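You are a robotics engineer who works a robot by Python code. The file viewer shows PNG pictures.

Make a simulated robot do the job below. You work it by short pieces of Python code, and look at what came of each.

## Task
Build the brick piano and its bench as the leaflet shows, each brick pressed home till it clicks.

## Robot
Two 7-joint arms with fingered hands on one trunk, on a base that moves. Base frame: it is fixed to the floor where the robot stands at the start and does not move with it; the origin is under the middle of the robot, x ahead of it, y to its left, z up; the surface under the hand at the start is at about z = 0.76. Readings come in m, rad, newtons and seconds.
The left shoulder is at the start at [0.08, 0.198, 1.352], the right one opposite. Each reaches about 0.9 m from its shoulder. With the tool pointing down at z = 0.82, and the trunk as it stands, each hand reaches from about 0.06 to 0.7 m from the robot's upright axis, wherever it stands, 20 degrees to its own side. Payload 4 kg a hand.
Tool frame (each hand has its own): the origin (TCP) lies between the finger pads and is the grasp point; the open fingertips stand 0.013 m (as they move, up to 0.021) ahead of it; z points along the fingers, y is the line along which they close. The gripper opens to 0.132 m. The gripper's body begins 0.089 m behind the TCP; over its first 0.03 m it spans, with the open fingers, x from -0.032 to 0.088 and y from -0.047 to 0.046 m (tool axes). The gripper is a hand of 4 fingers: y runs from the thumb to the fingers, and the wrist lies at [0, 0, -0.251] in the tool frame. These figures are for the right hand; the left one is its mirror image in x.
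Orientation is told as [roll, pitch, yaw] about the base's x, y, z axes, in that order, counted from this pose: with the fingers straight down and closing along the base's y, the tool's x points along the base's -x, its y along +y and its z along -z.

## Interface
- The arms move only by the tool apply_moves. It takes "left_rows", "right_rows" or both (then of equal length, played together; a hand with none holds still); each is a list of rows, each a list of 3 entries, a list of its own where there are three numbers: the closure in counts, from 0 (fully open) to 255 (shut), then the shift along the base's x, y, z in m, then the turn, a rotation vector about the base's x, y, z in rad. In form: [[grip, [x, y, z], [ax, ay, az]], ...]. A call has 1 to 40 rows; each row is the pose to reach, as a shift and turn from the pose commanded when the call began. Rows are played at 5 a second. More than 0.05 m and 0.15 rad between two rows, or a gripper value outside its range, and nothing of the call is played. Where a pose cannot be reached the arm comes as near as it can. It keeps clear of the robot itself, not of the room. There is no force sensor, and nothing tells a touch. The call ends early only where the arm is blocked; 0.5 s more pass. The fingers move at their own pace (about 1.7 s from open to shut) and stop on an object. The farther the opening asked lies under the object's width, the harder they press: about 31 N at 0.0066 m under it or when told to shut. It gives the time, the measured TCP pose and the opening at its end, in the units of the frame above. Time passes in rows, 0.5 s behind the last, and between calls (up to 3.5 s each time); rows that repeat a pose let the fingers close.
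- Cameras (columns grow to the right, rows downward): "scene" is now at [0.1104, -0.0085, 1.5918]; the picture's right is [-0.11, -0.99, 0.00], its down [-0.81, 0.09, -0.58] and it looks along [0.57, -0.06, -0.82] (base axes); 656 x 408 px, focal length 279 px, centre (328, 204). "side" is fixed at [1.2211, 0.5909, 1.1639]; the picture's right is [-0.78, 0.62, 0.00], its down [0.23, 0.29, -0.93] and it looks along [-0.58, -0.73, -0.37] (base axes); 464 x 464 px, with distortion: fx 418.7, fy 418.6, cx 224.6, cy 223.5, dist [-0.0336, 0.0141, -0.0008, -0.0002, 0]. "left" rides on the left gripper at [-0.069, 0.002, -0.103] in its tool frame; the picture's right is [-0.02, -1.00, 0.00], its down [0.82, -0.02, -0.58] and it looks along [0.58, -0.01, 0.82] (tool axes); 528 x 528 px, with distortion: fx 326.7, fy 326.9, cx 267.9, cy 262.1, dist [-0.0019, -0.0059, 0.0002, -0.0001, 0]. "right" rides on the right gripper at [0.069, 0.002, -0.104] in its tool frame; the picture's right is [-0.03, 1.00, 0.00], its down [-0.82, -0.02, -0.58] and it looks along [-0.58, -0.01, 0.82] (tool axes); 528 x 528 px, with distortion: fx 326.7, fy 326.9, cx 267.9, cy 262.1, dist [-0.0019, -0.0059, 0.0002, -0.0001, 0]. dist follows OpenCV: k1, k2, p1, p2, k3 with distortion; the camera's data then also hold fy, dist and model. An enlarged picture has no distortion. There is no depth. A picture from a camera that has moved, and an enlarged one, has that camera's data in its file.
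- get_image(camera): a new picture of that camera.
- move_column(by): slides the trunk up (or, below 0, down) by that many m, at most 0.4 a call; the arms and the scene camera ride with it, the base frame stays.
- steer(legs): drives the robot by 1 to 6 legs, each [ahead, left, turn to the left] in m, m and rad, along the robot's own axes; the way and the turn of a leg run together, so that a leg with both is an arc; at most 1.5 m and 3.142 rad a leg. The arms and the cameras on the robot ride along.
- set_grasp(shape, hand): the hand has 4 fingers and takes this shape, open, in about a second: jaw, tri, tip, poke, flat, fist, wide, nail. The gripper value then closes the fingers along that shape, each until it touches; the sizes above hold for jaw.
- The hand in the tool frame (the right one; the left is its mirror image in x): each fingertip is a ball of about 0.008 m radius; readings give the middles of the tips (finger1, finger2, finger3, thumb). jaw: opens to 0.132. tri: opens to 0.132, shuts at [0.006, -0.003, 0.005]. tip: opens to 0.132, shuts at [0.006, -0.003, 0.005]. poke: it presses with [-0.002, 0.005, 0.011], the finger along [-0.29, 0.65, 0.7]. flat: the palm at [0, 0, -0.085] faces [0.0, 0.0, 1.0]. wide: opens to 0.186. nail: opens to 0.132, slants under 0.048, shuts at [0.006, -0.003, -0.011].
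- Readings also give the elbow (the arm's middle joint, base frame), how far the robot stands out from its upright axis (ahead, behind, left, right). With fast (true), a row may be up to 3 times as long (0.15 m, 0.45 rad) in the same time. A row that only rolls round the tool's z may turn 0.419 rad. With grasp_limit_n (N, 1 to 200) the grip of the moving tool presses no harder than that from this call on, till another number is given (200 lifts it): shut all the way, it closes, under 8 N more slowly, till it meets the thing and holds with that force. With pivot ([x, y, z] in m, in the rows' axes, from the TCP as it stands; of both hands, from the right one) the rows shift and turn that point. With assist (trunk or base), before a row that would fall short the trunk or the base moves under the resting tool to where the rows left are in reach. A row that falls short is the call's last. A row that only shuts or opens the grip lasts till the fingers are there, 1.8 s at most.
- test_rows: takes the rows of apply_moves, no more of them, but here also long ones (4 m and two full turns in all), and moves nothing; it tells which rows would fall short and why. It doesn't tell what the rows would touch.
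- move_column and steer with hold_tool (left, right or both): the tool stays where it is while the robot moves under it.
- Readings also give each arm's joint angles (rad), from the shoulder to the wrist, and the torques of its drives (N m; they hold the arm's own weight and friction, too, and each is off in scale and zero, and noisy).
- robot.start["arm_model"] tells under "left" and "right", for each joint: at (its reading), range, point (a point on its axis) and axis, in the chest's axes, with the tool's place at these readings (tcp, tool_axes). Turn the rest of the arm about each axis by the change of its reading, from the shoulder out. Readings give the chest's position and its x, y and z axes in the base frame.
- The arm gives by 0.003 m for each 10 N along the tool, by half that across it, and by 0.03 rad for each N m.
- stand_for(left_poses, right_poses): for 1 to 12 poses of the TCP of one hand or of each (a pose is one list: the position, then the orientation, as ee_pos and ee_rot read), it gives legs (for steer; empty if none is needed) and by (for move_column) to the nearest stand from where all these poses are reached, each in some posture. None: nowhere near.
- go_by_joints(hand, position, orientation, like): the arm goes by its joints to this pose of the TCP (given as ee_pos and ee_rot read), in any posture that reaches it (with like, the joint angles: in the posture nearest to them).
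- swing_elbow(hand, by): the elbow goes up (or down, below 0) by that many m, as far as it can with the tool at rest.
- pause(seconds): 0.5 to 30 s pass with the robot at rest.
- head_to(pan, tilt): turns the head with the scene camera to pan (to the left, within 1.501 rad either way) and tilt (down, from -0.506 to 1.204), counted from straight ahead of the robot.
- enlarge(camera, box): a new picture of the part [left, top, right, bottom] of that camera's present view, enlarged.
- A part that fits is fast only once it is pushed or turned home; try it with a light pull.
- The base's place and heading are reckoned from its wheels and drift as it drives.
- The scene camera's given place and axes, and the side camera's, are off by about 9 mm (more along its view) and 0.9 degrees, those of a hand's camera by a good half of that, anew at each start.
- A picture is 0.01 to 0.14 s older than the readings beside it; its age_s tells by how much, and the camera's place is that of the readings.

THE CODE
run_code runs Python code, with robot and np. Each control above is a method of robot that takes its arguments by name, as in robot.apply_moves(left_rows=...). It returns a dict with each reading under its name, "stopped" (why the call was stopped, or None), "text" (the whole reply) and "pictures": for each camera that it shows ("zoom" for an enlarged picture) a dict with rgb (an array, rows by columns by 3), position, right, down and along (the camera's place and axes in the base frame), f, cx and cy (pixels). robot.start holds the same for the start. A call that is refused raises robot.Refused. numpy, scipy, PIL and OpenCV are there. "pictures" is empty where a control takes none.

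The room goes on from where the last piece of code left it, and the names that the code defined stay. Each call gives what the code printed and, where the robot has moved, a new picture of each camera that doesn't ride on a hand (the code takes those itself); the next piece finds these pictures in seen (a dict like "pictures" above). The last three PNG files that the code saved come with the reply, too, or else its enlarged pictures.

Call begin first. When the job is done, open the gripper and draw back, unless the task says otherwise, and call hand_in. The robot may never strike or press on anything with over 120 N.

Request:
begin()

```text
The code runs in /workdir/runs/start0.
t: 0.0
left_ee_pos: [0.3647, 0.135, 1.0006]
left_ee_rot: [0.001, 0.0, 0.001]
left_grip_width: 0.1321
left_shape: jaw
left_fingertips: [[-0.0182, 0.0738, 0.0053], [0.0185, 0.0735, 0.0051], [0.0179, -0.0742, 0.0053], [-0.0183, -0.0742, 0.0047]]
left_joint angles: [-0.216, -0.935, 1.639, 1.333, 1.925, 2.775, -2.573]
left_joint torques: [-0.66, 3.88, 10.03, 6.26, 0.06, 0.04, -0.04]
left_elbow: [0.0819, 0.1998, 1.1497]
right_ee_pos: [0.3349, -0.1964, 1.0062]
right_ee_rot: [0.0, -0.001, -0.002]
right_grip_width: 0.1317
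right_shape: jaw
right_fingertips: [[0.0178, 0.0746, 0.0049], [-0.0187, 0.0744, 0.0054], [-0.0176, -0.0743, 0.0055], [0.0175, -0.0736, 0.0052]]
right_joint angles: [-0.009, -1.079, 1.613, 1.527, 1.847, 2.861, 0.284]
right_joint torques: [0.63, 2.02, 11.53, 5.67, 0.03, 0.05, 0.08]
right_elbow: [0.051, -0.1984, 1.1466]
trunk travel left (down, up): [-0.761, 0.079]
robot x, y, heading: [0.0007, 0.0005, -0.004]
stands out: [0.458, 0.275, 0.29, 0.278]
chest position: [0.0017, 0.0011, 1.3522]
chest axes: [[1.0, 0.0, -0.0007], [0.0, 1.0, 0.0001], [0.0007, -0.0001, 1.0]]
head pan, tilt: [-0.105, 0.956]
at 0 s; pictures: scene, side
```

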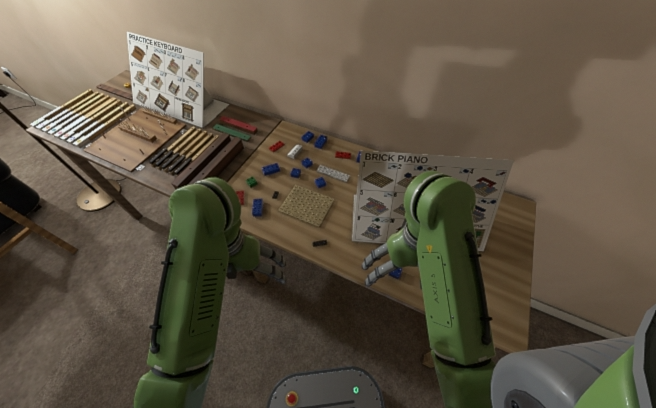

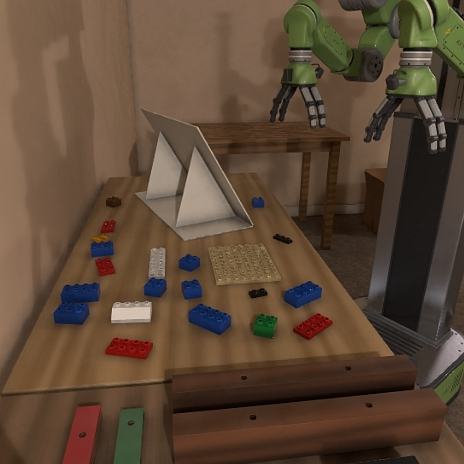

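```python
import cv2, json
from PIL import Image
def save(p,name):
    Image.fromarray(np.asarray(p['rgb']).astype(np.uint8)).save(name)
print(robot.start.keys())
print(robot.start['arm_model'])
r=robot.enlarge(camera='scene',box=[345,140,525,260]); save(r['pictures']['zoom'],'a.png'); print(r['text'])
r=robot.get_image(camera='left'); save(r['pictures']['left'],'b.png')
print({k:v for k,v in r['pictures']['left'].items() if k!='rgb'})
r=robot.get_image(camera='right'); save(r['pictures']['right'],'c.png')
```

```text
dict_keys(['stopped', 'text', 't', 'left_ee_pos', 'left_ee_rot', 'left_grip_width', 'left_shape', 'left_fingertips', 'left_joint angles', 'left_joint torques', 'left_elbow', 'right_ee_pos', 'right_ee_rot', 'right_grip_width', 'right_shape', 'right_fingertips', 'right_joint angles', 'right_joint torques', 'right_elbow', 'trunk travel left (down, up)', 'robot x, y, heading', 'stands out', 'chest position', 'chest axes', 'head pan, tilt', 'pictures', 'arm_model'])
{'left': {'at': [-0.21572, -0.93567, 1.63956, 1.3343, 1.92475, 2.77577, -2.57209], 'range': [[-1.8675, 1.8675], [-1.15192, 2.16421], [-0.45379, 1.65806], [0.03491, 2.56563], [-2.86234, 2.86234], [-2.86234, 2.86234], [-3.00197, 3.00197]], 'point': [[0.0789, 0.1977, 0.1002], [0.079, 0.1977, 0.0002], [-0.053, 0.2266, -0.0996], [0.0801, 0.1974, -0.2042], [0.1811, 0.1753, -0.1922], [0.362, 0.1356, -0.0986], [0.3621, 0.1356, -0.1686]], 'axis': [[-0.0007, 0.0001, 1.0], [-0.2141, -0.9768, -0.0001], [-0.2141, -0.9768, -0.0001], [-0.2141, -0.9768, -0.0001], [-0.8717, 0.1911, -0.4513], [-0.7298, 0.4672, 0.4992], [-0.0014, -0.0001, 1.0]], 'slides': [False, False, False, False, False, False, False], 'tcp': [0.3623, 0.1357, -0.35], 'tool_axes': [[-1.0, 0.0005, -0.0014], [0.0005, 1.0, 0.0001], [0.0014, 0.0001, -1.0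]]}, 'right': {'at': [-0.00785, -1.07792, 1.61181, 1.52646, 1.84708, 2.86007, 0.28414], 'range': [[-1.8675, 1.8675], [-1.15192, 2.16421], [-0.45379, 1.65806], [0.03491, 2.56563], [-2.86234, 2.86234], [-2.86234, 2.86234], [-3.00197, 3.00197]], 'point': [[0.0789, -0.1974, 0.1003], [0.079, -0.1974, 0.0002], [-0.0689, -0.1986, -0.0794], [0.0477, -0.1977, -0.2055], [0.1508, -0.1969, -0.1913], [0.3338, -0.1954, -0.0936], [0.3339, -0.1954, -0.1636]], 'axis': [[0.0007, -0.0001, -1.0], [0.0079, -1.0, 0.0001], [0.0079, -1.0, 0.0001], [0.0079, -1.0, 0.0001], [0.8821, 0.007, 0.4709], [0.8317, 0.2426, -0.4994], [0.0009, 0.0, -1.0]], 'slides': [False, False, False, False, False, False, False], 'tcp': [0.3341, -0.1954, -0.3449], 'tool_axes': [[-1.0, 0.0001, -0.0009], [0.0001, 1.0, 0.0], [0.0009, 0.0, -1.0]]}}
3.40 times; it has an f, cx and cy of its own
{'position': array([0.4341, 0.1378, 1.1036]), 'right': array([ 2.540e-02, -9.997e-01, -8.000e-04]), 'down': array([-0.8164, -0.0212,  0.5771]), 'along': array([-0.5769, -0.014 , -0.8167]), 'f': 326.7, 'cx': 267.9, 'cy': 262.1, 'fy': 326.9, 'dist': array([-0.0019, -0.0059,  0.0002, -0.0001,  0.    ]), 'model': 'radial', 'age_s': 0.078}
at 0 s; pictures: a.png, b.png, c.png
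```

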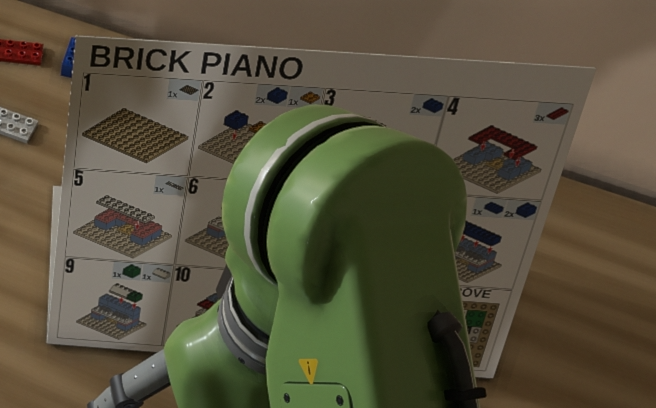

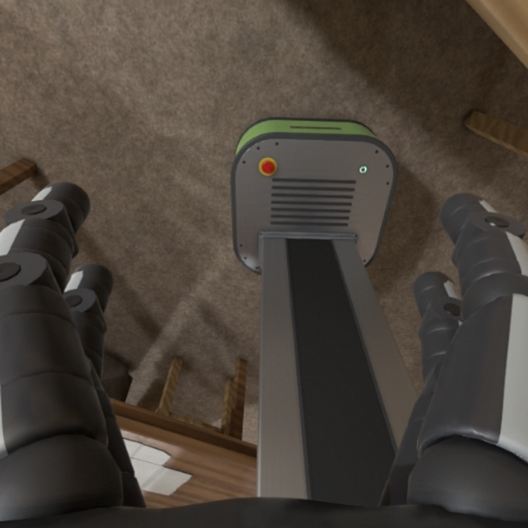

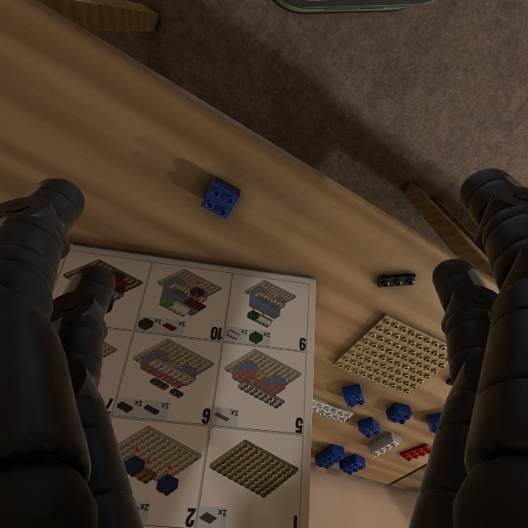

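```python
def lin(g,d,rv=(0,0,0),step=0.04,rstep=0.12):
    d=np.array(d,float); rv=np.array(rv,float)
    n=int(max(1,np.ceil(np.linalg.norm(d)/step),np.ceil(np.linalg.norm(rv)/rstep)))
    return [[g,(d*(i+1)/n).tolist(),(rv*(i+1)/n).tolist()] for i in range(n)]
rows=lin(0,[-0.1,-0.25,0.0])
print(robot.test_rows(right_rows=rows)['text'])
r=robot.apply_moves(right_rows=rows); print(r['text'])
r=robot.enlarge(camera='scene',box=[345,140,525,260]); save(r['pictures']['zoom'],'a.png'); print(r['text'])
```

```text
right hand would fall short: row 1, 2, 3, 4, 5, 6, 7 (row 1: the arm would meet the robot's body; short by 0.011 m and 0.0 rad; another posture of the arm reaches the last pose; with assist the robot looks for a place from which the rows are in reach)
right fingertips at the last pose, as now bent (base frame): [[0.217, -0.372, 1.001], [0.253, -0.372, 1.001], [0.253, -0.52, 1.001], [0.217, -0.52, 1.001]]
t: 0.6
left_ee_pos: [0.3637, 0.1347, 1.0013]
left_ee_rot: [0.001, 0.0, 0.001]
left_grip_width: 0.1321
left_shape: jaw
left_fingertips: [[-0.0182, 0.0738, 0.0053], [0.0185, 0.0735, 0.0051], [0.0179, -0.0742, 0.0053], [-0.0183, -0.0742, 0.0047]]
left_joint angles: [-0.216, -0.935, 1.639, 1.335, 1.925, 2.775, -2.573]
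left_joint torques: [-0.93, 3.42, 10.03, 6.19, 0.02, 0.06, -0.04]
left_elbow: [0.0819, 0.1998, 1.1497]
right_ee_pos: [0.3258, -0.223, 1.0077]
right_ee_rot: [0.006, -0.002, 0.001]
right_grip_width: 0.1317
right_shape: jaw
right_fingertips: [[0.0178, 0.0746, 0.0049], [-0.0187, 0.0744, 0.0054], [-0.0176, -0.0743, 0.0055], [0.0175, -0.0736, 0.0052]]
right_joint angles: [0.103, -1.127, 1.618, 1.562, 1.878, 2.833, 0.201]
right_joint torques: [0.43, 1.61, 11.56, 5.4, -0.03, 0.01, 0.14]
right_elbow: [0.0392, -0.1929, 1.1429]
right hand out of reach, approached as far as the arm can: row 1 (row 1: the arm would meet the robot's body; short by 0.009 m and 0.0 rad)
right joints allow a turn about the tool's z of: [2.793, -3.142]
trunk travel left (down, up): [-0.761, 0.079]
robot x, y, heading: [0.0007, 0.0005, -0.004]
stands out: [0.458, 0.275, 0.29, 0.305]
chest position: [0.0012, 0.0009, 1.3521]
chest axes: [[1.0, 0.0, -0.0004], [0.0, 1.0, 0.0003], [0.0004, -0.0003, 1.0]]
head pan, tilt: [-0.105, 0.956]
3.40 times; it has an f, cx and cy of its own
at 1 s; pictures: scene, side, a.png
```

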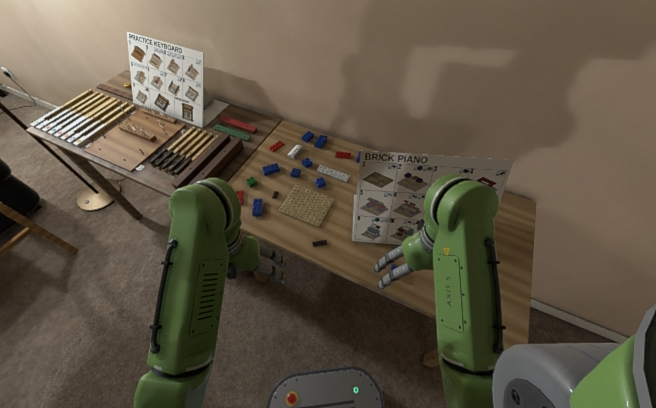

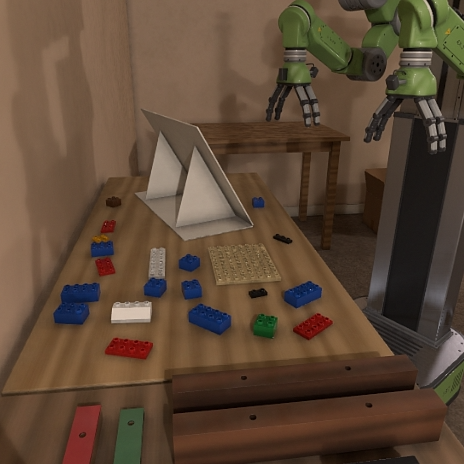

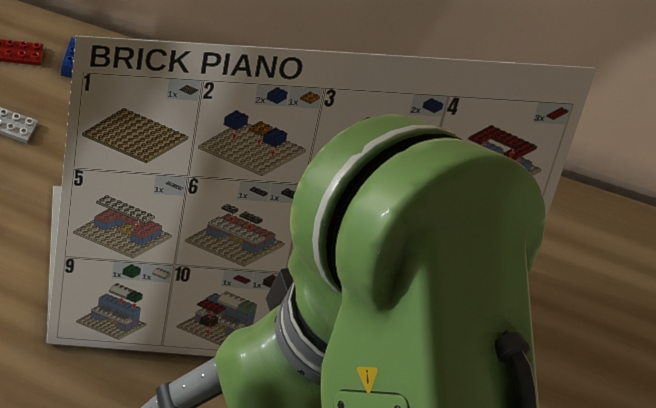

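```python
rows=lin(0,[0.0,-0.28,0.0])
t=robot.test_rows(right_rows=rows)['text']; print(t)
if 'short' not in t:
    r=robot.apply_moves(right_rows=rows); print(r['right_ee_pos'],r['stopped'])
    r=robot.enlarge(camera='scene',box=[345,140,525,260]); save(r['pictures']['zoom'],'a.png'); print(r['text'])
```

```text
right hand would fall short: row 1, 2, 3, 4, 5, 6, 7, 8 (row 1: the arm would meet the robot's body; short by 0.035 m and 0.0 rad; another posture of the arm reaches the last pose; with assist the robot looks for a place from which the rows are in reach)
right fingertips at the last pose, as now bent (base frame): [[0.306, -0.428, 1.001], [0.342, -0.428, 1.001], [0.342, -0.576, 1.001], [0.306, -0.576, 1.001]]
at 1 s; pictures: scene, side
```

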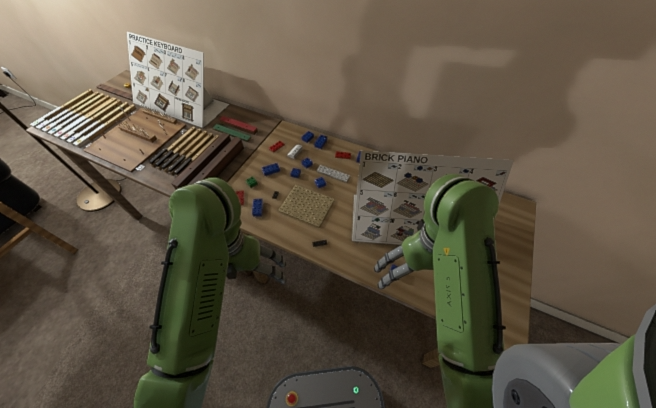

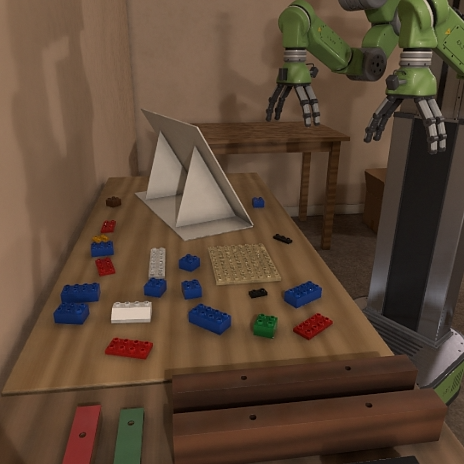

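```python
def ray(p,u,v):
    f=p['f']; fy=p.get('fy',f)
    d=p.get('dist',None)
    if d is not None and np.any(np.asarray(d)!=0):
        K=np.array([[f,0,p['cx']],[0,fy,p['cy']],[0,0,1]],float)
        xy=cv2.undistortPoints(np.array([[[u,v]]],float),K,np.asarray(d,float))[0,0]
    else: xy=((u-p['cx'])/f,(v-p['cy'])/fy)
    r=np.asarray(p['along'])+xy[0]*np.asarray(p['right'])+xy[1]*np.asarray(p['down'])
    return r/np.linalg.norm(r)
def onz(p,u,v,z):
    r=ray(p,u,v); o=np.asarray(p['position']); return o+r*(z-o[2])/r[2]
def proj(p,X):
    X=np.atleast_2d(np.asarray(X,float))-np.asarray(p['position'])
    x=X@np.asarray(p['right']);y=X@np.asarray(p['down']);z=X@np.asarray(p['along'])
    a=x/z;b=y/z
    d=p.get('dist',None)
    if d is not None:
        k1,k2,p1,p2,k3=d; r2=a*a+b*b; s=1+k1*r2+k2*r2*r2+k3*r2**3
        a,b=a*s+2*p1*a*b+p2*(r2+2*a*a), b*s+p1*(r2+2*b*b)+2*p2*a*b
    return np.stack([p['cx']+p['f']*a,p['cy']+p.get('fy',p['f'])*b],-1)
def tri(obs):
    A=np.zeros((3,3));b=np.zeros(3)
    for p,u,v in obs:
        r=ray(p,u,v);M=np.eye(3)-np.outer(r,r);A+=M;b+=M@np.asarray(p['position'])
    X=np.linalg.solve(A,b)
    return X,[np.round(proj(p,X)[0]-[u,v],1).tolist() for p,u,v in obs]
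S=seen['scene'];D=seen['side']
np.set_printoptions(precision=4,suppress=True,linewidth=160)
print('leaf top L',tri([(S,365,150),(D,198,125)]))
print('leaf top R',tri([(S,508,159),(D,141,108)]))
print('leaf bot L',tri([(S,352,240),(D,254,227)]))
print('black',tri([(S,320,243),(D,283,238)]))
print('green',tri([(S,251,181),(D,265,323)]))
for n,(u,v) in dict(c1=(295,185),c2=(335,199),c3=(320,227),c4=(278,211),edgeL=(243,228),edgeR=(440,320),backL=(282,120),backR=(535,199)).items(): print(n,onz(S,u,v,0.76))
for d in ([0.08,-0.28,0.03],[0.1,-0.35,0.05],[0.05,-0.3,0.1]):
    print(d,robot.test_rows(right_rows=lin(0,d))['text'])
```

```text
leaf top L (array([ 0.6827, -0.1766,  1.0286]), [[0.2, -0.4], [0.4, 0.4]])
leaf top R (array([ 0.6106, -0.5725,  1.0261]), [[0.7, -1.2], [0.8, 1.0]])
leaf bot L (array([ 0.5394, -0.1375,  0.7619]), [[0.8, -0.9], [1.4, 0.7]])
black (array([ 0.539 , -0.0321,  0.766 ]), [[1.4, -1.3], [2.5, 1.0]])
green (array([0.8231, 0.2048, 0.7775]), [[1.6, -1.3], [4.6, 1.9]])
c1 [0.7944 0.0461 0.76  ]
c2 [ 0.7122 -0.0985  0.76  ]
c3 [ 0.5988 -0.0327  0.76  ]
c4 [0.6808 0.1113 0.76  ]
edgeL [0.6228 0.2313 0.76  ]
edgeR [ 0.2607 -0.3426  0.76  ]
backL [1.1886 0.0915 0.76  ]
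backR [ 0.6342 -0.8339  0.76  ]
[0.08, -0.28, 0.03] right hand would fall short: row 1, 2, 3, 4, 5, 6, 7, 8 (row 1: the arm would meet the robot's body; short by 0.037 m and 0.0 rad; another posture of the arm reaches the last pose; with assist the robot looks for a place from which the rows are in reach)
right fingertips at the last pose, as now bent (base frame): [[0.386, -0.428, 1.031], [0.422, -0.428, 1.031], [0.422, -0.576, 1.031], [0.386, -0.576, 1.031]]
[0.1, -0.35, 0.05] right hand would fall short: row 1, 2, 3, 4, 5, 6, 7, 8, 9, 10 (row 1: the arm would meet the robot's body; short by 0.037 m and 0.0 rad; another posture of the arm reaches the last pose; with assist the robot looks for a place from which the rows are in reach)
right fingertips at the last pose, as now bent (base frame): [[0.406, -0.498, 1.051], [0.442, -0.498, 1.051], [0.442, -0.646, 1.051], [0.406, -0.646, 1.051]]
[0.05, -0.3, 0.1] right hand would fall short: row 1, 2, 3, 4, 5, 6, 7, 8, 9 (row 1: the arm would meet the robot's body; short by 0.036 m and 0.0 rad; the last pose is in reach with the trunk moved by 0.05 m; with assist the robot looks for a place from which the rows are in reach)
right fingertips at the last pose, as now bent (base frame): [[0.356, -0.448, 1.101], [0.392, -0.448, 1.101], [0.392, -0.596, 1.101], [0.356, -0.596, 1.101]]
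at 1 s; pictures: scene, side
```

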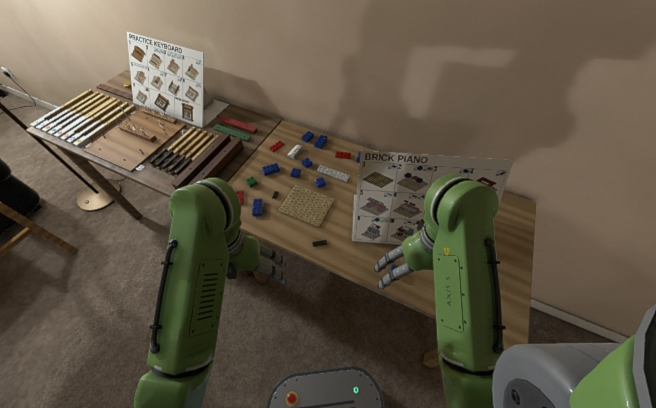

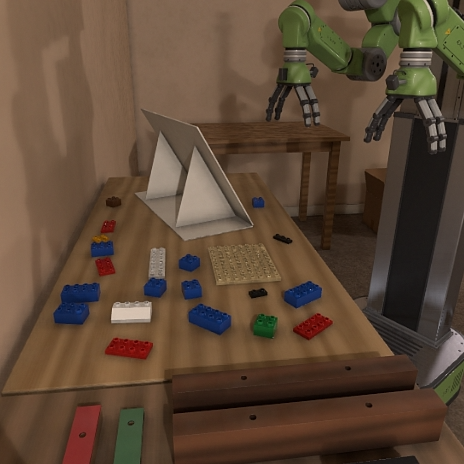

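```python
from scipy.spatial.transform import Rotation as Rot
R0=np.diag([-1.,1,-1])
def Rtool(rpy): return Rot.from_euler('xyz',rpy).as_matrix()@R0
def rpy_of(R): return Rot.from_matrix(R@R0.T).as_euler('xyz')
ST=r if 'right_ee_pos' in r else None
def state():
    global ST
    ST=robot.pause(seconds=0.5); return ST
s=state(); print(s['right_ee_pos'],s['right_ee_rot'])
def rel(hand,pos,rpy,s=None):
    s=s or ST
    d=np.array(pos)-np.array(s[hand+'_ee_pos'])
    rv=(Rot.from_euler('xyz',rpy)*Rot.from_euler('xyz',s[hand+'_ee_rot']).inv()).as_rotvec()
    return d,rv
for pos,rpy in [([0.42,-0.22,1.0],[0,0,0]),([0.43,-0.33,1.02],[0,-0.3,-0.18]),([0.43,-0.33,1.05],[0,-0.15,-0.18]),([0.40,-0.33,1.0],[0,-0.45,-0.18]),([0.44,-0.33,1.0],[0,-0.45,-0.18])]:
    d,rv=rel('right',pos,rpy); print(pos,rpy,robot.test_rows(right_rows=lin(0,d,rv))['text'])
```

```text
[0.3261, -0.2213, 1.0075] [-0.002, 0.002, 0.001]
[0.42, -0.22, 1.0] [0, 0, 0] every row is in reach
right fingertips at the last pose, as now bent (base frame): [[0.4, -0.147, 0.994], [0.436, -0.147, 0.994], [0.436, -0.295, 0.994], [0.4, -0.295, 0.994]]
[0.43, -0.33, 1.02] [0, -0.3, -0.18] right hand would fall short: row 1, 2, 3, 4 (row 1: the arm would meet the robot's body; short by 0.038 m and 0.087 rad; another posture of the arm reaches the last pose; with assist the robot looks for a place from which the rows are in reach)
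right fingertips at the last pose, as now bent (base frame): [[0.425, -0.255, 1.009], [0.459, -0.262, 1.019], [0.433, -0.407, 1.019], [0.399, -0.401, 1.008]]
[0.43, -0.33, 1.05] [0, -0.15, -0.18] right hand would fall short: row 1, 2, 3, 4 (row 1: the arm would meet the robot's body; short by 0.039 m and 0.052 rad; another posture of the arm reaches the last pose; with assist the robot looks for a place from which the rows are in reach)
right fingertips at the last pose, as now bent (base frame): [[0.424, -0.255, 1.041], [0.459, -0.262, 1.047], [0.433, -0.407, 1.046], [0.398, -0.401, 1.041]]
[0.4, -0.33, 1.0] [0, -0.45, -0.18] right hand would fall short: row 1, 2, 3, 4, 5 (row 1: the arm would meet the robot's body; short by 0.026 m and 0.105 rad; another posture of the arm reaches the last pose; with assist the robot looks for a place from which the rows are in reach)
right fingertips at the last pose, as now bent (base frame): [[0.397, -0.256, 0.987], [0.429, -0.261, 1.002], [0.402, -0.407, 1.002], [0.371, -0.401, 0.986]]
[0.44, -0.33, 1.0] [0, -0.45, -0.18] right hand would fall short: row 1, 2, 3, 4, 5 (row 1: the arm would meet the robot's body; short by 0.031 m and 0.105 rad; another posture of the arm reaches the last pose; with assist the robot looks for a place from which the rows are in reach)
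right fingertips at the last pose, as now bent (base frame): [[0.437, -0.256, 0.987], [0.469, -0.261, 1.002], [0.442, -0.407, 1.002], [0.411, -0.401, 0.986]]
at 1 s; pictures: scene, side
```

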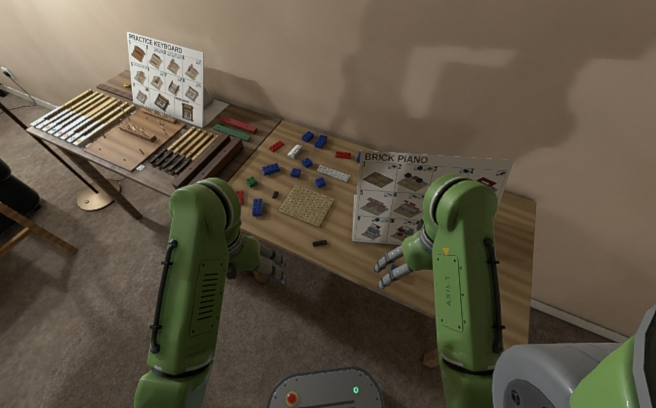

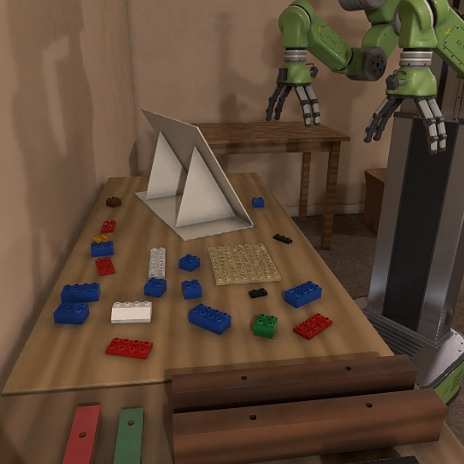

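```python
from scipy.spatial.transform import Slerp
def path_rows(hand,wps,g,s=None,step=0.04,rstep=0.12):
    s=s or ST
    p0=np.array(s[hand+'_ee_pos']); r0=Rot.from_euler('xyz',s[hand+'_ee_rot'])
    rows=[];pp=p0;pr=r0
    for pos,rpy in wps:
        pos=np.array(pos,float); rr=Rot.from_euler('xyz',rpy)
        dv=(rr*pr.inv()).as_rotvec()
        n=int(max(1,np.ceil(np.linalg.norm(pos-pp)/step),np.ceil(np.linalg.norm(dv)/rstep)))
        for i in range(1,n+1):
            q=pp+(pos-pp)*i/n; ro=Rot.from_rotvec(dv*i/n)*pr
            rows.append([g,(q-p0).tolist(),(ro*r0.inv()).as_rotvec().tolist()])
        pp=pos;pr=rr
    return rows
for wps in ([([0.44,-0.22,1.02],[0,0,0]),([0.43,-0.33,1.02],[0,-0.3,-0.18])],
            [([0.44,-0.22,1.02],[0,0,0]),([0.42,-0.33,1.02],[0,-0.2,-0.18])],
            [([0.44,-0.22,1.02],[0,0,0]),([0.42,-0.33,1.02],[0,0,-0.18])]):
    rows=path_rows('right',wps,0); t=robot.test_rows(right_rows=rows)['text']; print(t)
    if 'every row' in t:
        ST=robot.apply_moves(right_rows=rows); print(ST['text']); break
r=robot.get_image(camera='right'); save(r['pictures']['right'],'c.png')
```

```text
every row is in reach
right fingertips at the last pose, as now bent (base frame): [[0.425, -0.255, 1.009], [0.459, -0.262, 1.019], [0.433, -0.407, 1.019], [0.399, -0.401, 1.008]]
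t: 3.5
left_ee_pos: [0.3645, 0.1353, 0.9999]
left_ee_rot: [0.001, 0.002, 0.001]
left_grip_width: 0.1321
left_shape: jaw
left_fingertips: [[-0.0182, 0.0738, 0.0053], [0.0185, 0.0735, 0.0051], [0.0179, -0.0742, 0.0053], [-0.0183, -0.0742, 0.0047]]
left_joint angles: [-0.216, -0.951, 1.681, 1.316, 1.902, 2.8, -2.594]
left_joint torques: [-0.73, 3.81, 10.13, 6.29, 0.06, 0.04, -0.04]
left_elbow: [0.0833, 0.1983, 1.144]
right_ee_pos: [0.4283, -0.3318, 1.0193]
right_ee_rot: [0.001, -0.303, -0.179]
right_grip_width: 0.1317
right_shape: jaw
right_fingertips: [[0.0178, 0.0746, 0.0049], [-0.0187, 0.0744, 0.0054], [-0.0176, -0.0743, 0.0055], [0.0175, -0.0736, 0.0052]]
right_joint angles: [0.417, -0.682, 1.386, 1.494, 2.278, 2.442, 0.426]
right_joint torques: [1.18, 5.62, 12.36, 5.47, -0.02, 0.01, 0.03]
right_elbow: [0.1046, -0.2123, 1.1101]
right joints allow a turn about the tool's z of: [2.793, -0.698]
trunk travel left (down, up): [-0.761, 0.079]
robot x, y, heading: [0.0007, 0.0005, -0.004]
stands out: [0.471, 0.275, 0.29, 0.418]
chest position: [-0.0, 0.0001, 1.3444]
chest axes: [[1.0, 0.0, -0.001], [0.0, 1.0, 0.0003], [0.001, -0.0003, 1.0]]
head pan, tilt: [-0.105, 0.956]
at 4 s; pictures: scene, side, c.png
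```

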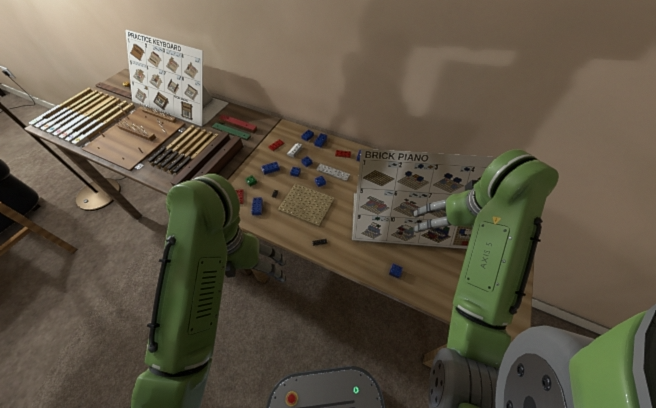

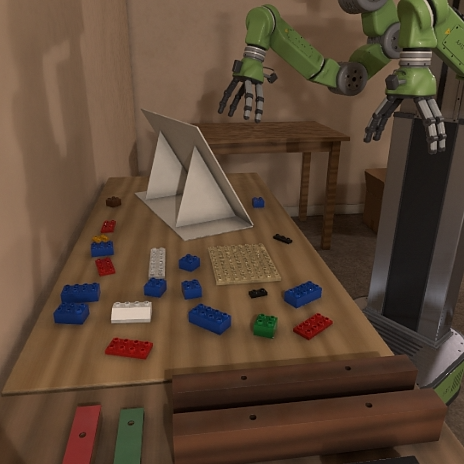

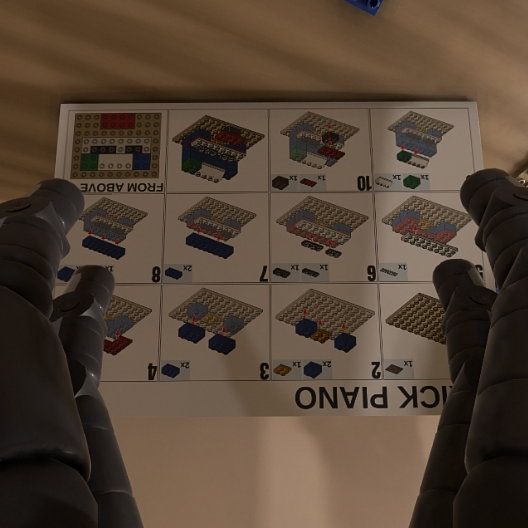

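```python
ST=robot.set_grasp(shape='wide',hand='right')
r=robot.get_image(camera='right'); save(r['pictures']['right'],'c.png')
def zoom(cam,box):
    return robot.enlarge(camera=cam,box=[int(b) for b in box])['pictures']['zoom']
def bright(a,gain=None):
    a=np.asarray(a,float)
    gain=gain or 235/np.percentile(a,99)
    return np.clip(a*gain,0,255).astype(np.uint8)
cells={1:(378,283,488,383),2:(270,283,380,383),3:(162,283,272,383),4:(50,283,162,383),5:(376,188,486,288),6:(270,188,380,288),7:(162,188,272,288),8:(55,188,165,288),9:(372,100,482,200),10:(268,100,378,200),11:(162,100,272,200),12:(62,100,172,200)}
LF={}
for k,b in cells.items():
    LF[k]=bright(zoom('right',b)['rgb'])[::-1,::-1]
    print(k,LF[k].shape)
def mont(ims,nc,name):
    h=max(i.shape[0] for i in ims);w=max(i.shape[1] for i in ims)
    nr=(len(ims)+nc-1)//nc
    M=np.zeros((nr*h,nc*w,3),np.uint8)
    for k,i in enumerate(ims): M[(k//nc)*h:(k//nc)*h+i.shape[0],(k%nc)*w:(k%nc)*w+i.shape[1]]=i
    Image.fromarray(M).save(name)
mont([LF[k] for k in (1,2,3,4)],2,'a.png');mont([LF[k] for k in (5,6,7,8)],2,'b.png');mont([LF[k] for k in (9,10,11,12)],2,'d.png')
```

```text
1 (528, 528, 3)
2 (528, 528, 3)
3 (528, 528, 3)
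4 (528, 528, 3)
5 (528, 528, 3)
6 (528, 528, 3)
7 (528, 528, 3)
8 (528, 528, 3)
9 (528, 528, 3)
10 (528, 528, 3)
11 (528, 528, 3)
12 (528, 528, 3)
at 4 s; pictures: scene, side, a.png, b.png, d.png
```

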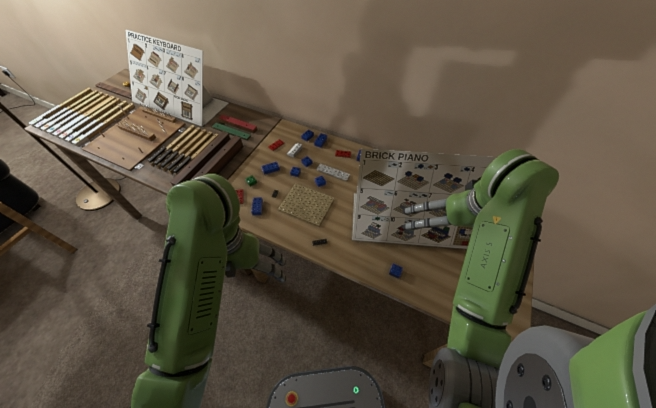

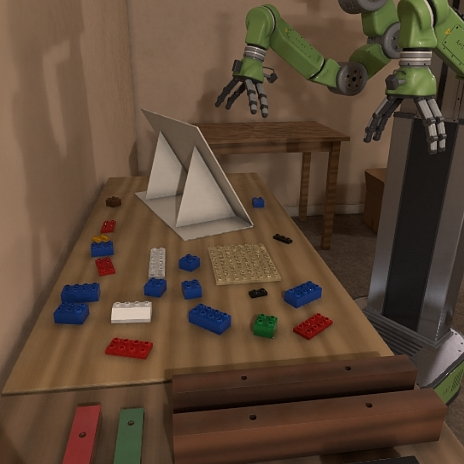

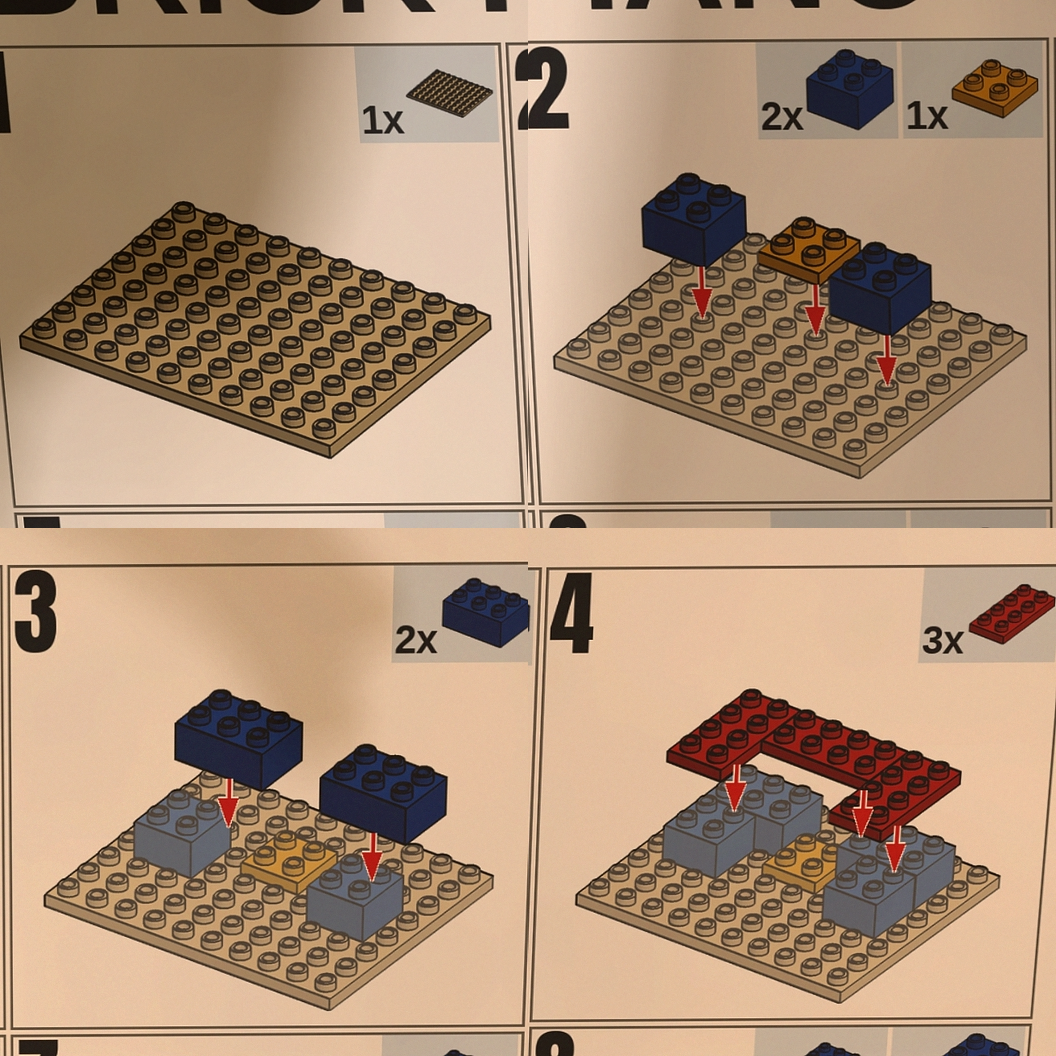

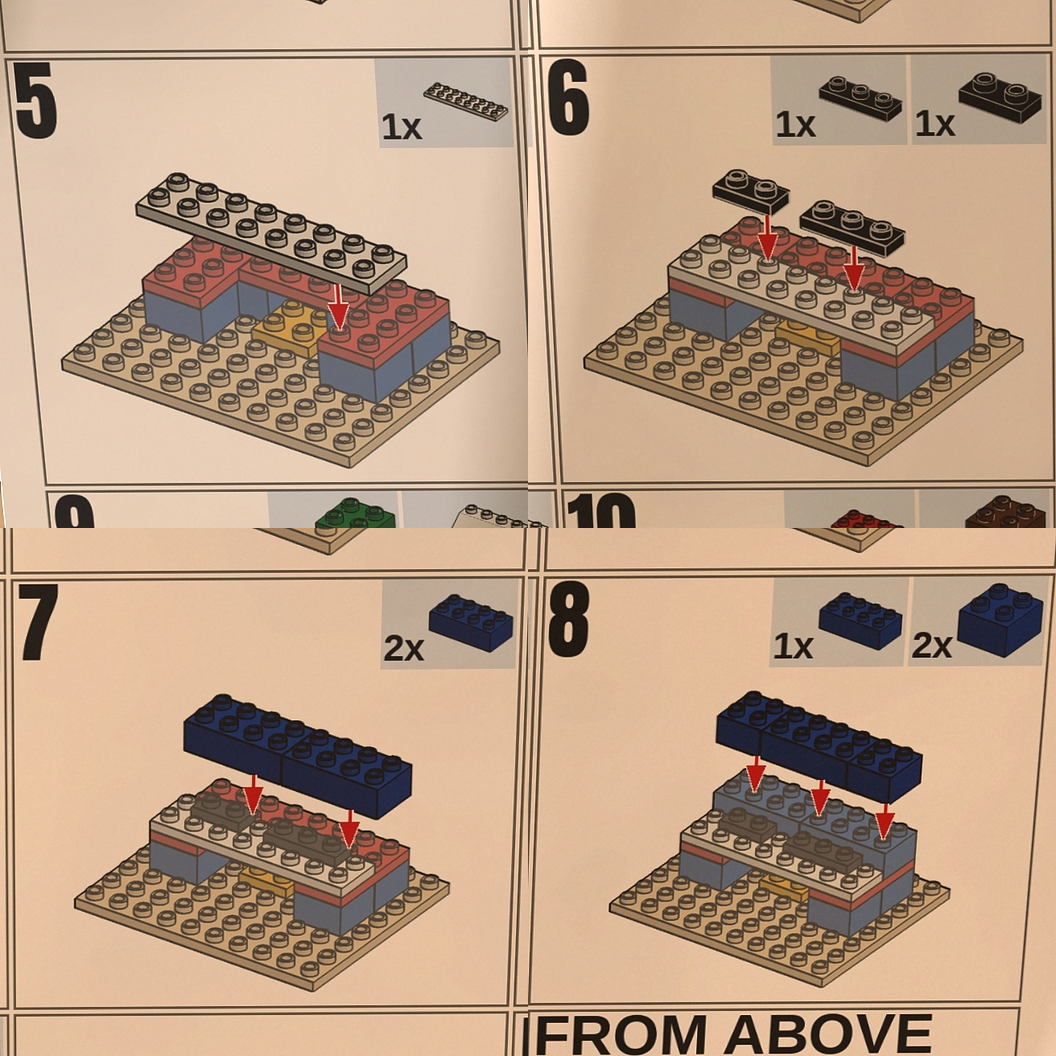

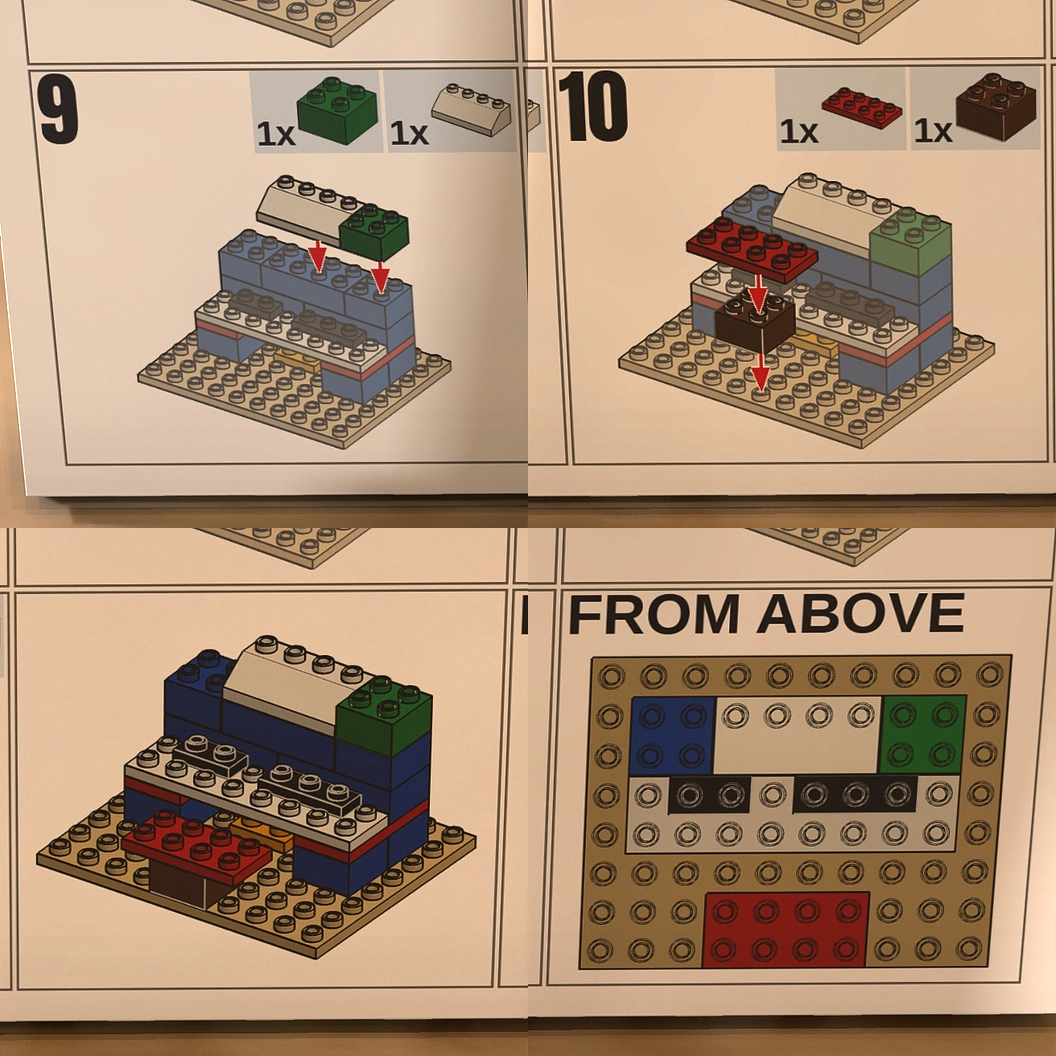

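```python
import time
z1=zoom('side',[30,170,200,340]); z2=zoom('side',[170,200,340,370])
mont([bright(z1['rgb']),bright(z2['rgb'])],2,'a.png')
z3=zoom('scene',[225,115,385,260]); Image.fromarray(bright(z3['rgb'])).save('b.png')
D=seen['side'];S=seen['scene']
n_=np.array([np.cos(-0.54),np.sin(-0.54)]);l_=np.array([-n_[1],n_[0]])
for nm,(u,v) in dict(brown=(113,202),red=(108,227),orange=(100,239),blue=(102,248),red2=(105,267),blueA=(80,292),blueB=(71,313),redL=(130,348),white=(157,262),blueR=(258,202),redF=(313,325),bp=(244,263),leafBL=(187,238),leafBR=(135,194),leafFL=(254,227)).items():
    X=onz(D,u,v,0.77); print(nm,X,'n,l',X[:2]@n_,X[:2]@l_)
```

```text
brown [ 0.7458 -0.5363  0.77  ] n,l 0.9153829755097119 -0.07650814085824613
red [ 0.841  -0.3579  0.77  ] n,l 0.9053841039307481 0.12542652919090452
orange [ 0.8878 -0.2982  0.77  ] n,l 0.914741090849601 0.20068689483840046
blue [ 0.9048 -0.2471  0.77  ] n,l 0.9030992137131999 0.25321198313136245
red2 [ 0.9379 -0.1555  0.77  ] n,l 0.8843405327579641 0.34883514473235183
blueA [ 1.0148 -0.0904  0.77  ] n,l 0.9168668843250228 0.44424565164387486
blueB [ 1.052 -0.033  0.77 ] n,l 0.919308284962848 0.5125363027494033
redL [1.0163 0.1113 0.77  ] n,l 0.8144217022284796 0.6179801373129324
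white [ 0.8431 -0.1093  0.77  ] n,l 0.7793407050725756 0.3396865031020158
blueR [ 0.4096 -0.2679  0.77  ] n,l 0.4890472440584028 -0.019176726865385196
redF [0.7617 0.241  0.77  ] n,l 0.5293948167484895 0.598330086653158
bp [0.7041 0.0072 0.77  ] n,l 0.600160060056488 0.3681832795797948
leafBL [ 0.7237 -0.1754  0.77  ] n,l 0.7109033018437547 0.2216404560326635
leafBR [ 0.6576 -0.5671  0.77  ] n,l 0.8555947770637935 -0.14827443887002595
leafFL [ 0.5527 -0.1283  0.77  ] n,l 0.5400144834495679 0.1741731379112735
at 4 s; pictures: a.png, b.png
```

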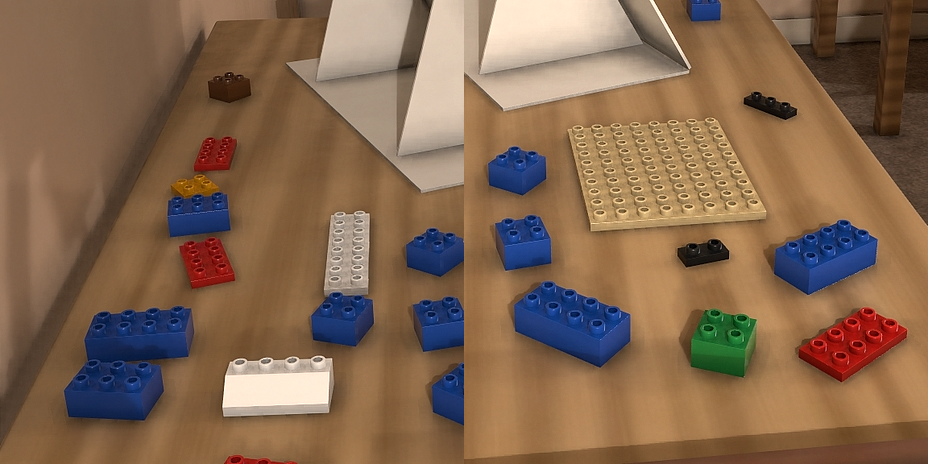

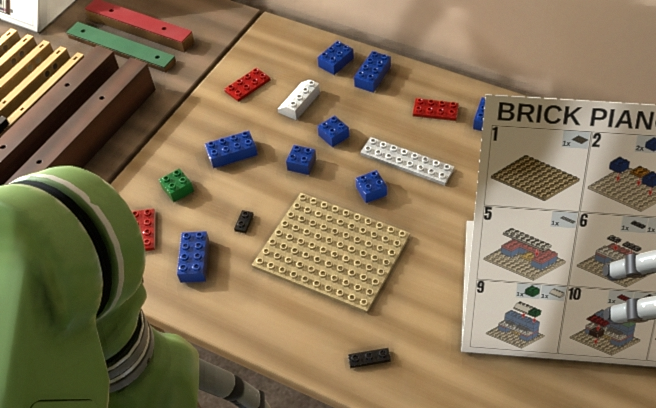

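```python
ST=robot.set_grasp(shape='tip',hand='right'); print(ST['right_fingertips'])
rows=path_rows('right',[([0.42,-0.19,1.06],[0,0,0]),([0.38,-0.15,1.07],[0,0,0])],0)
print(robot.test_rows(right_rows=rows)['text'])
ST=robot.apply_moves(right_rows=rows); print(ST['text'])
ST=robot.head_to(pan=0.0,tilt=1.2); S=ST['pictures']['scene']
z3=zoom('scene',[180,80,520,340]); Image.fromarray(bright(z3['rgb'],2)).save('b.png')
```

```text
[[0.0173, 0.0743, 0.0051], [-0.0179, 0.0746, 0.005], [-0.0179, -0.0751, 0.005], [0.0181, -0.0756, 0.0047]]
right hand would fall short: row 2, 3, 4, 5, 6 (row 2: the arm would meet the robot's body; short by 0.011 m and 0.017 rad; no clear posture reaches the last pose from here; it does with the base -0.141 m ahead and 0.141 to the left; it does with the tool turned by [0.0, -0.262, 0.0] rad about the base axes; with assist the robot looks for a place from which the rows are in reach)
right fingertips at the last pose, as now bent (base frame): [[0.361, -0.074, 1.064], [0.397, -0.074, 1.064], [0.397, -0.224, 1.064], [0.361, -0.224, 1.064]]
t: 6.6
left_ee_pos: [0.3645, 0.1358, 0.9999]
left_ee_rot: [0.001, 0.002, 0.001]
left_grip_width: 0.1321
left_shape: jaw
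left_fingertips: [[-0.0182, 0.0738, 0.0053], [0.0185, 0.0735, 0.0051], [0.0179, -0.0742, 0.0053], [-0.0183, -0.0742, 0.0047]]
left_joint angles: [-0.216, -0.944, 1.681, 1.321, 1.852, 2.854, -2.644]
left_joint torques: [-0.53, 3.56, 9.81, 6.41, 0.12, 0.07, -0.04]
left_elbow: [0.0822, 0.1991, 1.141]
right_ee_pos: [0.4239, -0.2714, 1.0356]
right_ee_rot: [-0.006, -0.179, -0.109]
right_grip_width: 0.1316
right_shape: tip
right_fingertips: [[0.0173, 0.0743, 0.0051], [-0.0179, 0.0746, 0.005], [-0.0179, -0.0751, 0.005], [0.0179, -0.0737, 0.0066]]
right_joint angles: [0.223, -0.702, 1.545, 1.379, 1.922, 2.796, 0.23]
right_joint torques: [0.89, 5.77, 12.69, 5.09, 0.09, 0.08, 0.07]
right_elbow: [0.1187, -0.2072, 1.1273]
right hand out of reach, approached as far as the arm can: row 2 (row 2: the arm would meet the robot's body; short by 0.013 m and 0.035 rad)
right joints allow a turn about the tool's z of: [2.793, 0.0]
trunk travel left (down, up): [-0.753, 0.087]
robot x, y, heading: [0.0007, 0.0005, -0.004]
stands out: [0.46, 0.275, 0.291, 0.358]
chest position: [0.0011, -0.0006, 1.3394]
chest axes: [[1.0, 0.0, -0.001], [0.0, 1.0, -0.0002], [0.001, 0.0002, 1.0]]
head pan, tilt: [-0.105, 0.956]
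Traceback (most recent call last):
  File "code9", line 5, in <module>
    ST=robot.head_to(pan=0.0,tilt=1.2); S=ST['pictures']['scene']
                                          ~~~~~~~~~~~~~~^^^^^^^^^
KeyError: 'scene'
at 8 s; pictures: scene, side
```

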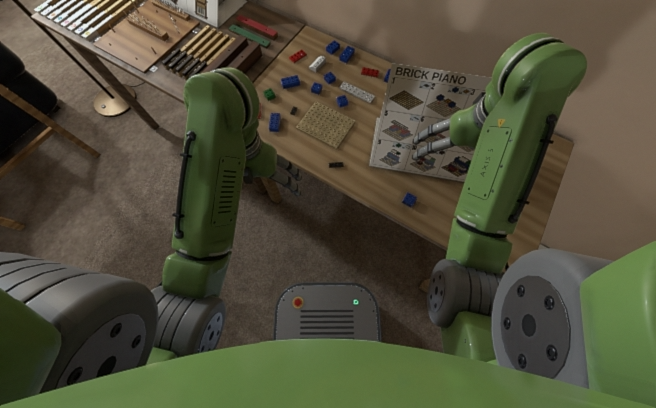

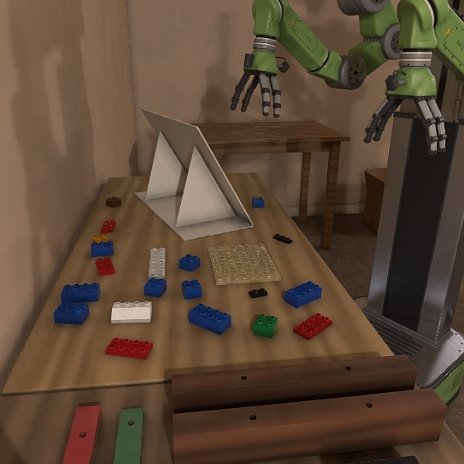

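```python
S=seen['scene']
z3=zoom('scene',[200,140,330,240]); z4=zoom('scene',[250,260,410,360]); mont([bright(z3['rgb'],2.5),bright(z4['rgb'],2.5)],1,'b.png')
def nl(X): return np.round([X[:2]@n_,X[:2]@l_],3)
for nm,(u,v,z) in dict(leg=(276,200,0),leg2=(155,127,0),baseFL=(290,285,0.25),baseFR=(368,285,0.25),baseL=(275,330,0.25),baseR=(382,330,0.25),tabR=(573,137,0.76),tabR2=(540,250,0.76),tabBL=(305,24,0.76),tabL=(255,80,0.76),fr=(340,190,0.76),fr2=(440,245,.76)).items():
    X=onz(S,u,v,z); print(nm,X,nl(X))
```

```text
leg [0.7248 0.314  0.    ] [0.46  0.642]
leg2 [1.2565 1.1651 0.    ] [0.479 1.645]
baseFL [0.207  0.1725 0.25  ] [0.089 0.254]
baseFR [ 0.2066 -0.1819  0.25  ] [ 0.271 -0.05 ]
baseL [0.0205 0.228  0.25  ] [-0.1    0.206]
baseR [ 0.02   -0.2322  0.25  ] [ 0.137 -0.189]
tabR [ 0.6478 -0.836   0.76  ] [ 0.985 -0.384]
tabR2 [ 0.2597 -0.6163  0.76  ] [ 0.54  -0.395]
tabBL [1.2003 0.0936 0.76  ] [0.981 0.697]
tabL [0.901  0.2719 0.76  ] [0.633 0.696]
fr [ 0.451  -0.0384  0.76  ] [0.407 0.199]
fr2 [ 0.2747 -0.3279  0.76  ] [ 0.404 -0.14 ]
at 8 s; pictures: b.png
```

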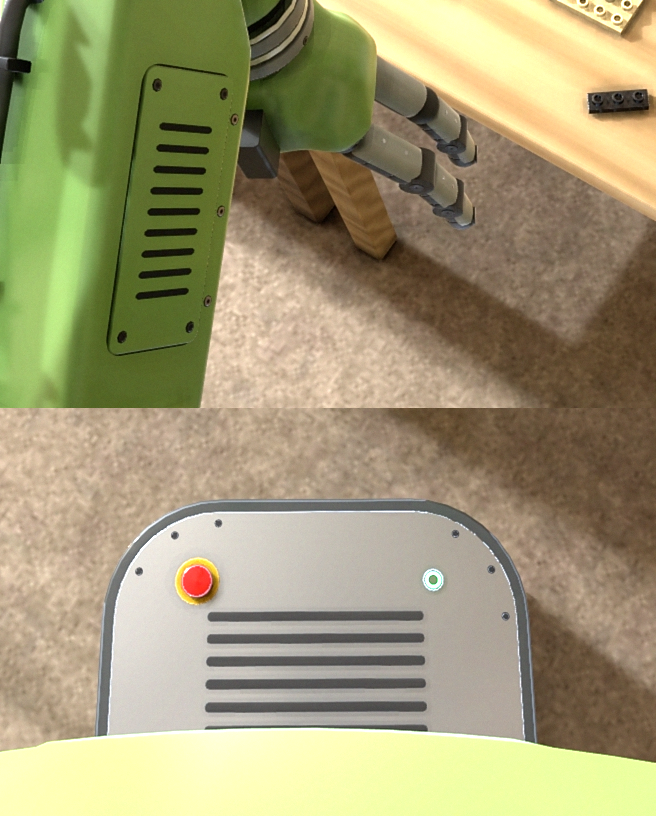

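```python
ST=robot.move_column(by=0.07); print(ST['right_ee_pos'],ST['left_ee_pos'])
ST=robot.steer(legs=[[0,0,-0.53],[0,0.48,0],[0.16,0,0]]); print(ST['text'])
ST=robot.head_to(pan=-0.15,tilt=1.0)
```

```text
[0.423, -0.2719, 1.1039] [0.3633, 0.1355, 1.069]
t: 15.4
left_ee_pos: [0.764, 0.2816, 1.0694]
left_ee_rot: [0.001, -0.001, -0.515]
left_grip_width: 0.1321
left_shape: jaw
left_fingertips: [[-0.0182, 0.0738, 0.0053], [0.0185, 0.0735, 0.0051], [0.0179, -0.0742, 0.0053], [-0.0183, -0.0742, 0.0047]]
left_joint angles: [-0.215, -0.948, 1.681, 1.332, 1.848, 2.859, -2.649]
left_joint torques: [-1.22, 3.42, 10.44, 6.37, 0.02, 0.11, -0.02]
left_elbow: [0.5486, 0.4749, 1.2092]
right_ee_pos: [0.6149, -0.1012, 1.1049]
right_ee_rot: [-0.004, -0.175, -0.622]
right_grip_width: 0.1316
right_shape: tip
right_fingertips: [[0.0173, 0.0743, 0.0051], [-0.0179, 0.0746, 0.005], [-0.0179, -0.0751, 0.005], [0.0179, -0.0737, 0.0066]]
right_joint angles: [0.225, -0.709, 1.567, 1.363, 1.925, 2.796, 0.229]
right_joint torques: [1.2, 5.12, 12.92, 5.78, -0.01, 0.11, 0.04]
right_elbow: [0.3834, 0.1056, 1.1973]
trunk travel left (down, up): [-0.817, 0.023]
robot x, y, heading: [0.3777, 0.3432, -0.516]
stands out: [0.462, 0.275, 0.29, 0.358]
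chest position: [0.3817, 0.3427, 1.4071]
chest axes: [[0.8703, -0.4926, -0.0026], [0.4926, 0.8703, 0.0003], [0.0021, -0.0015, 1.0]]
head pan, tilt: [-0.002, 1.199]
at 17 s; pictures: scene, side
```

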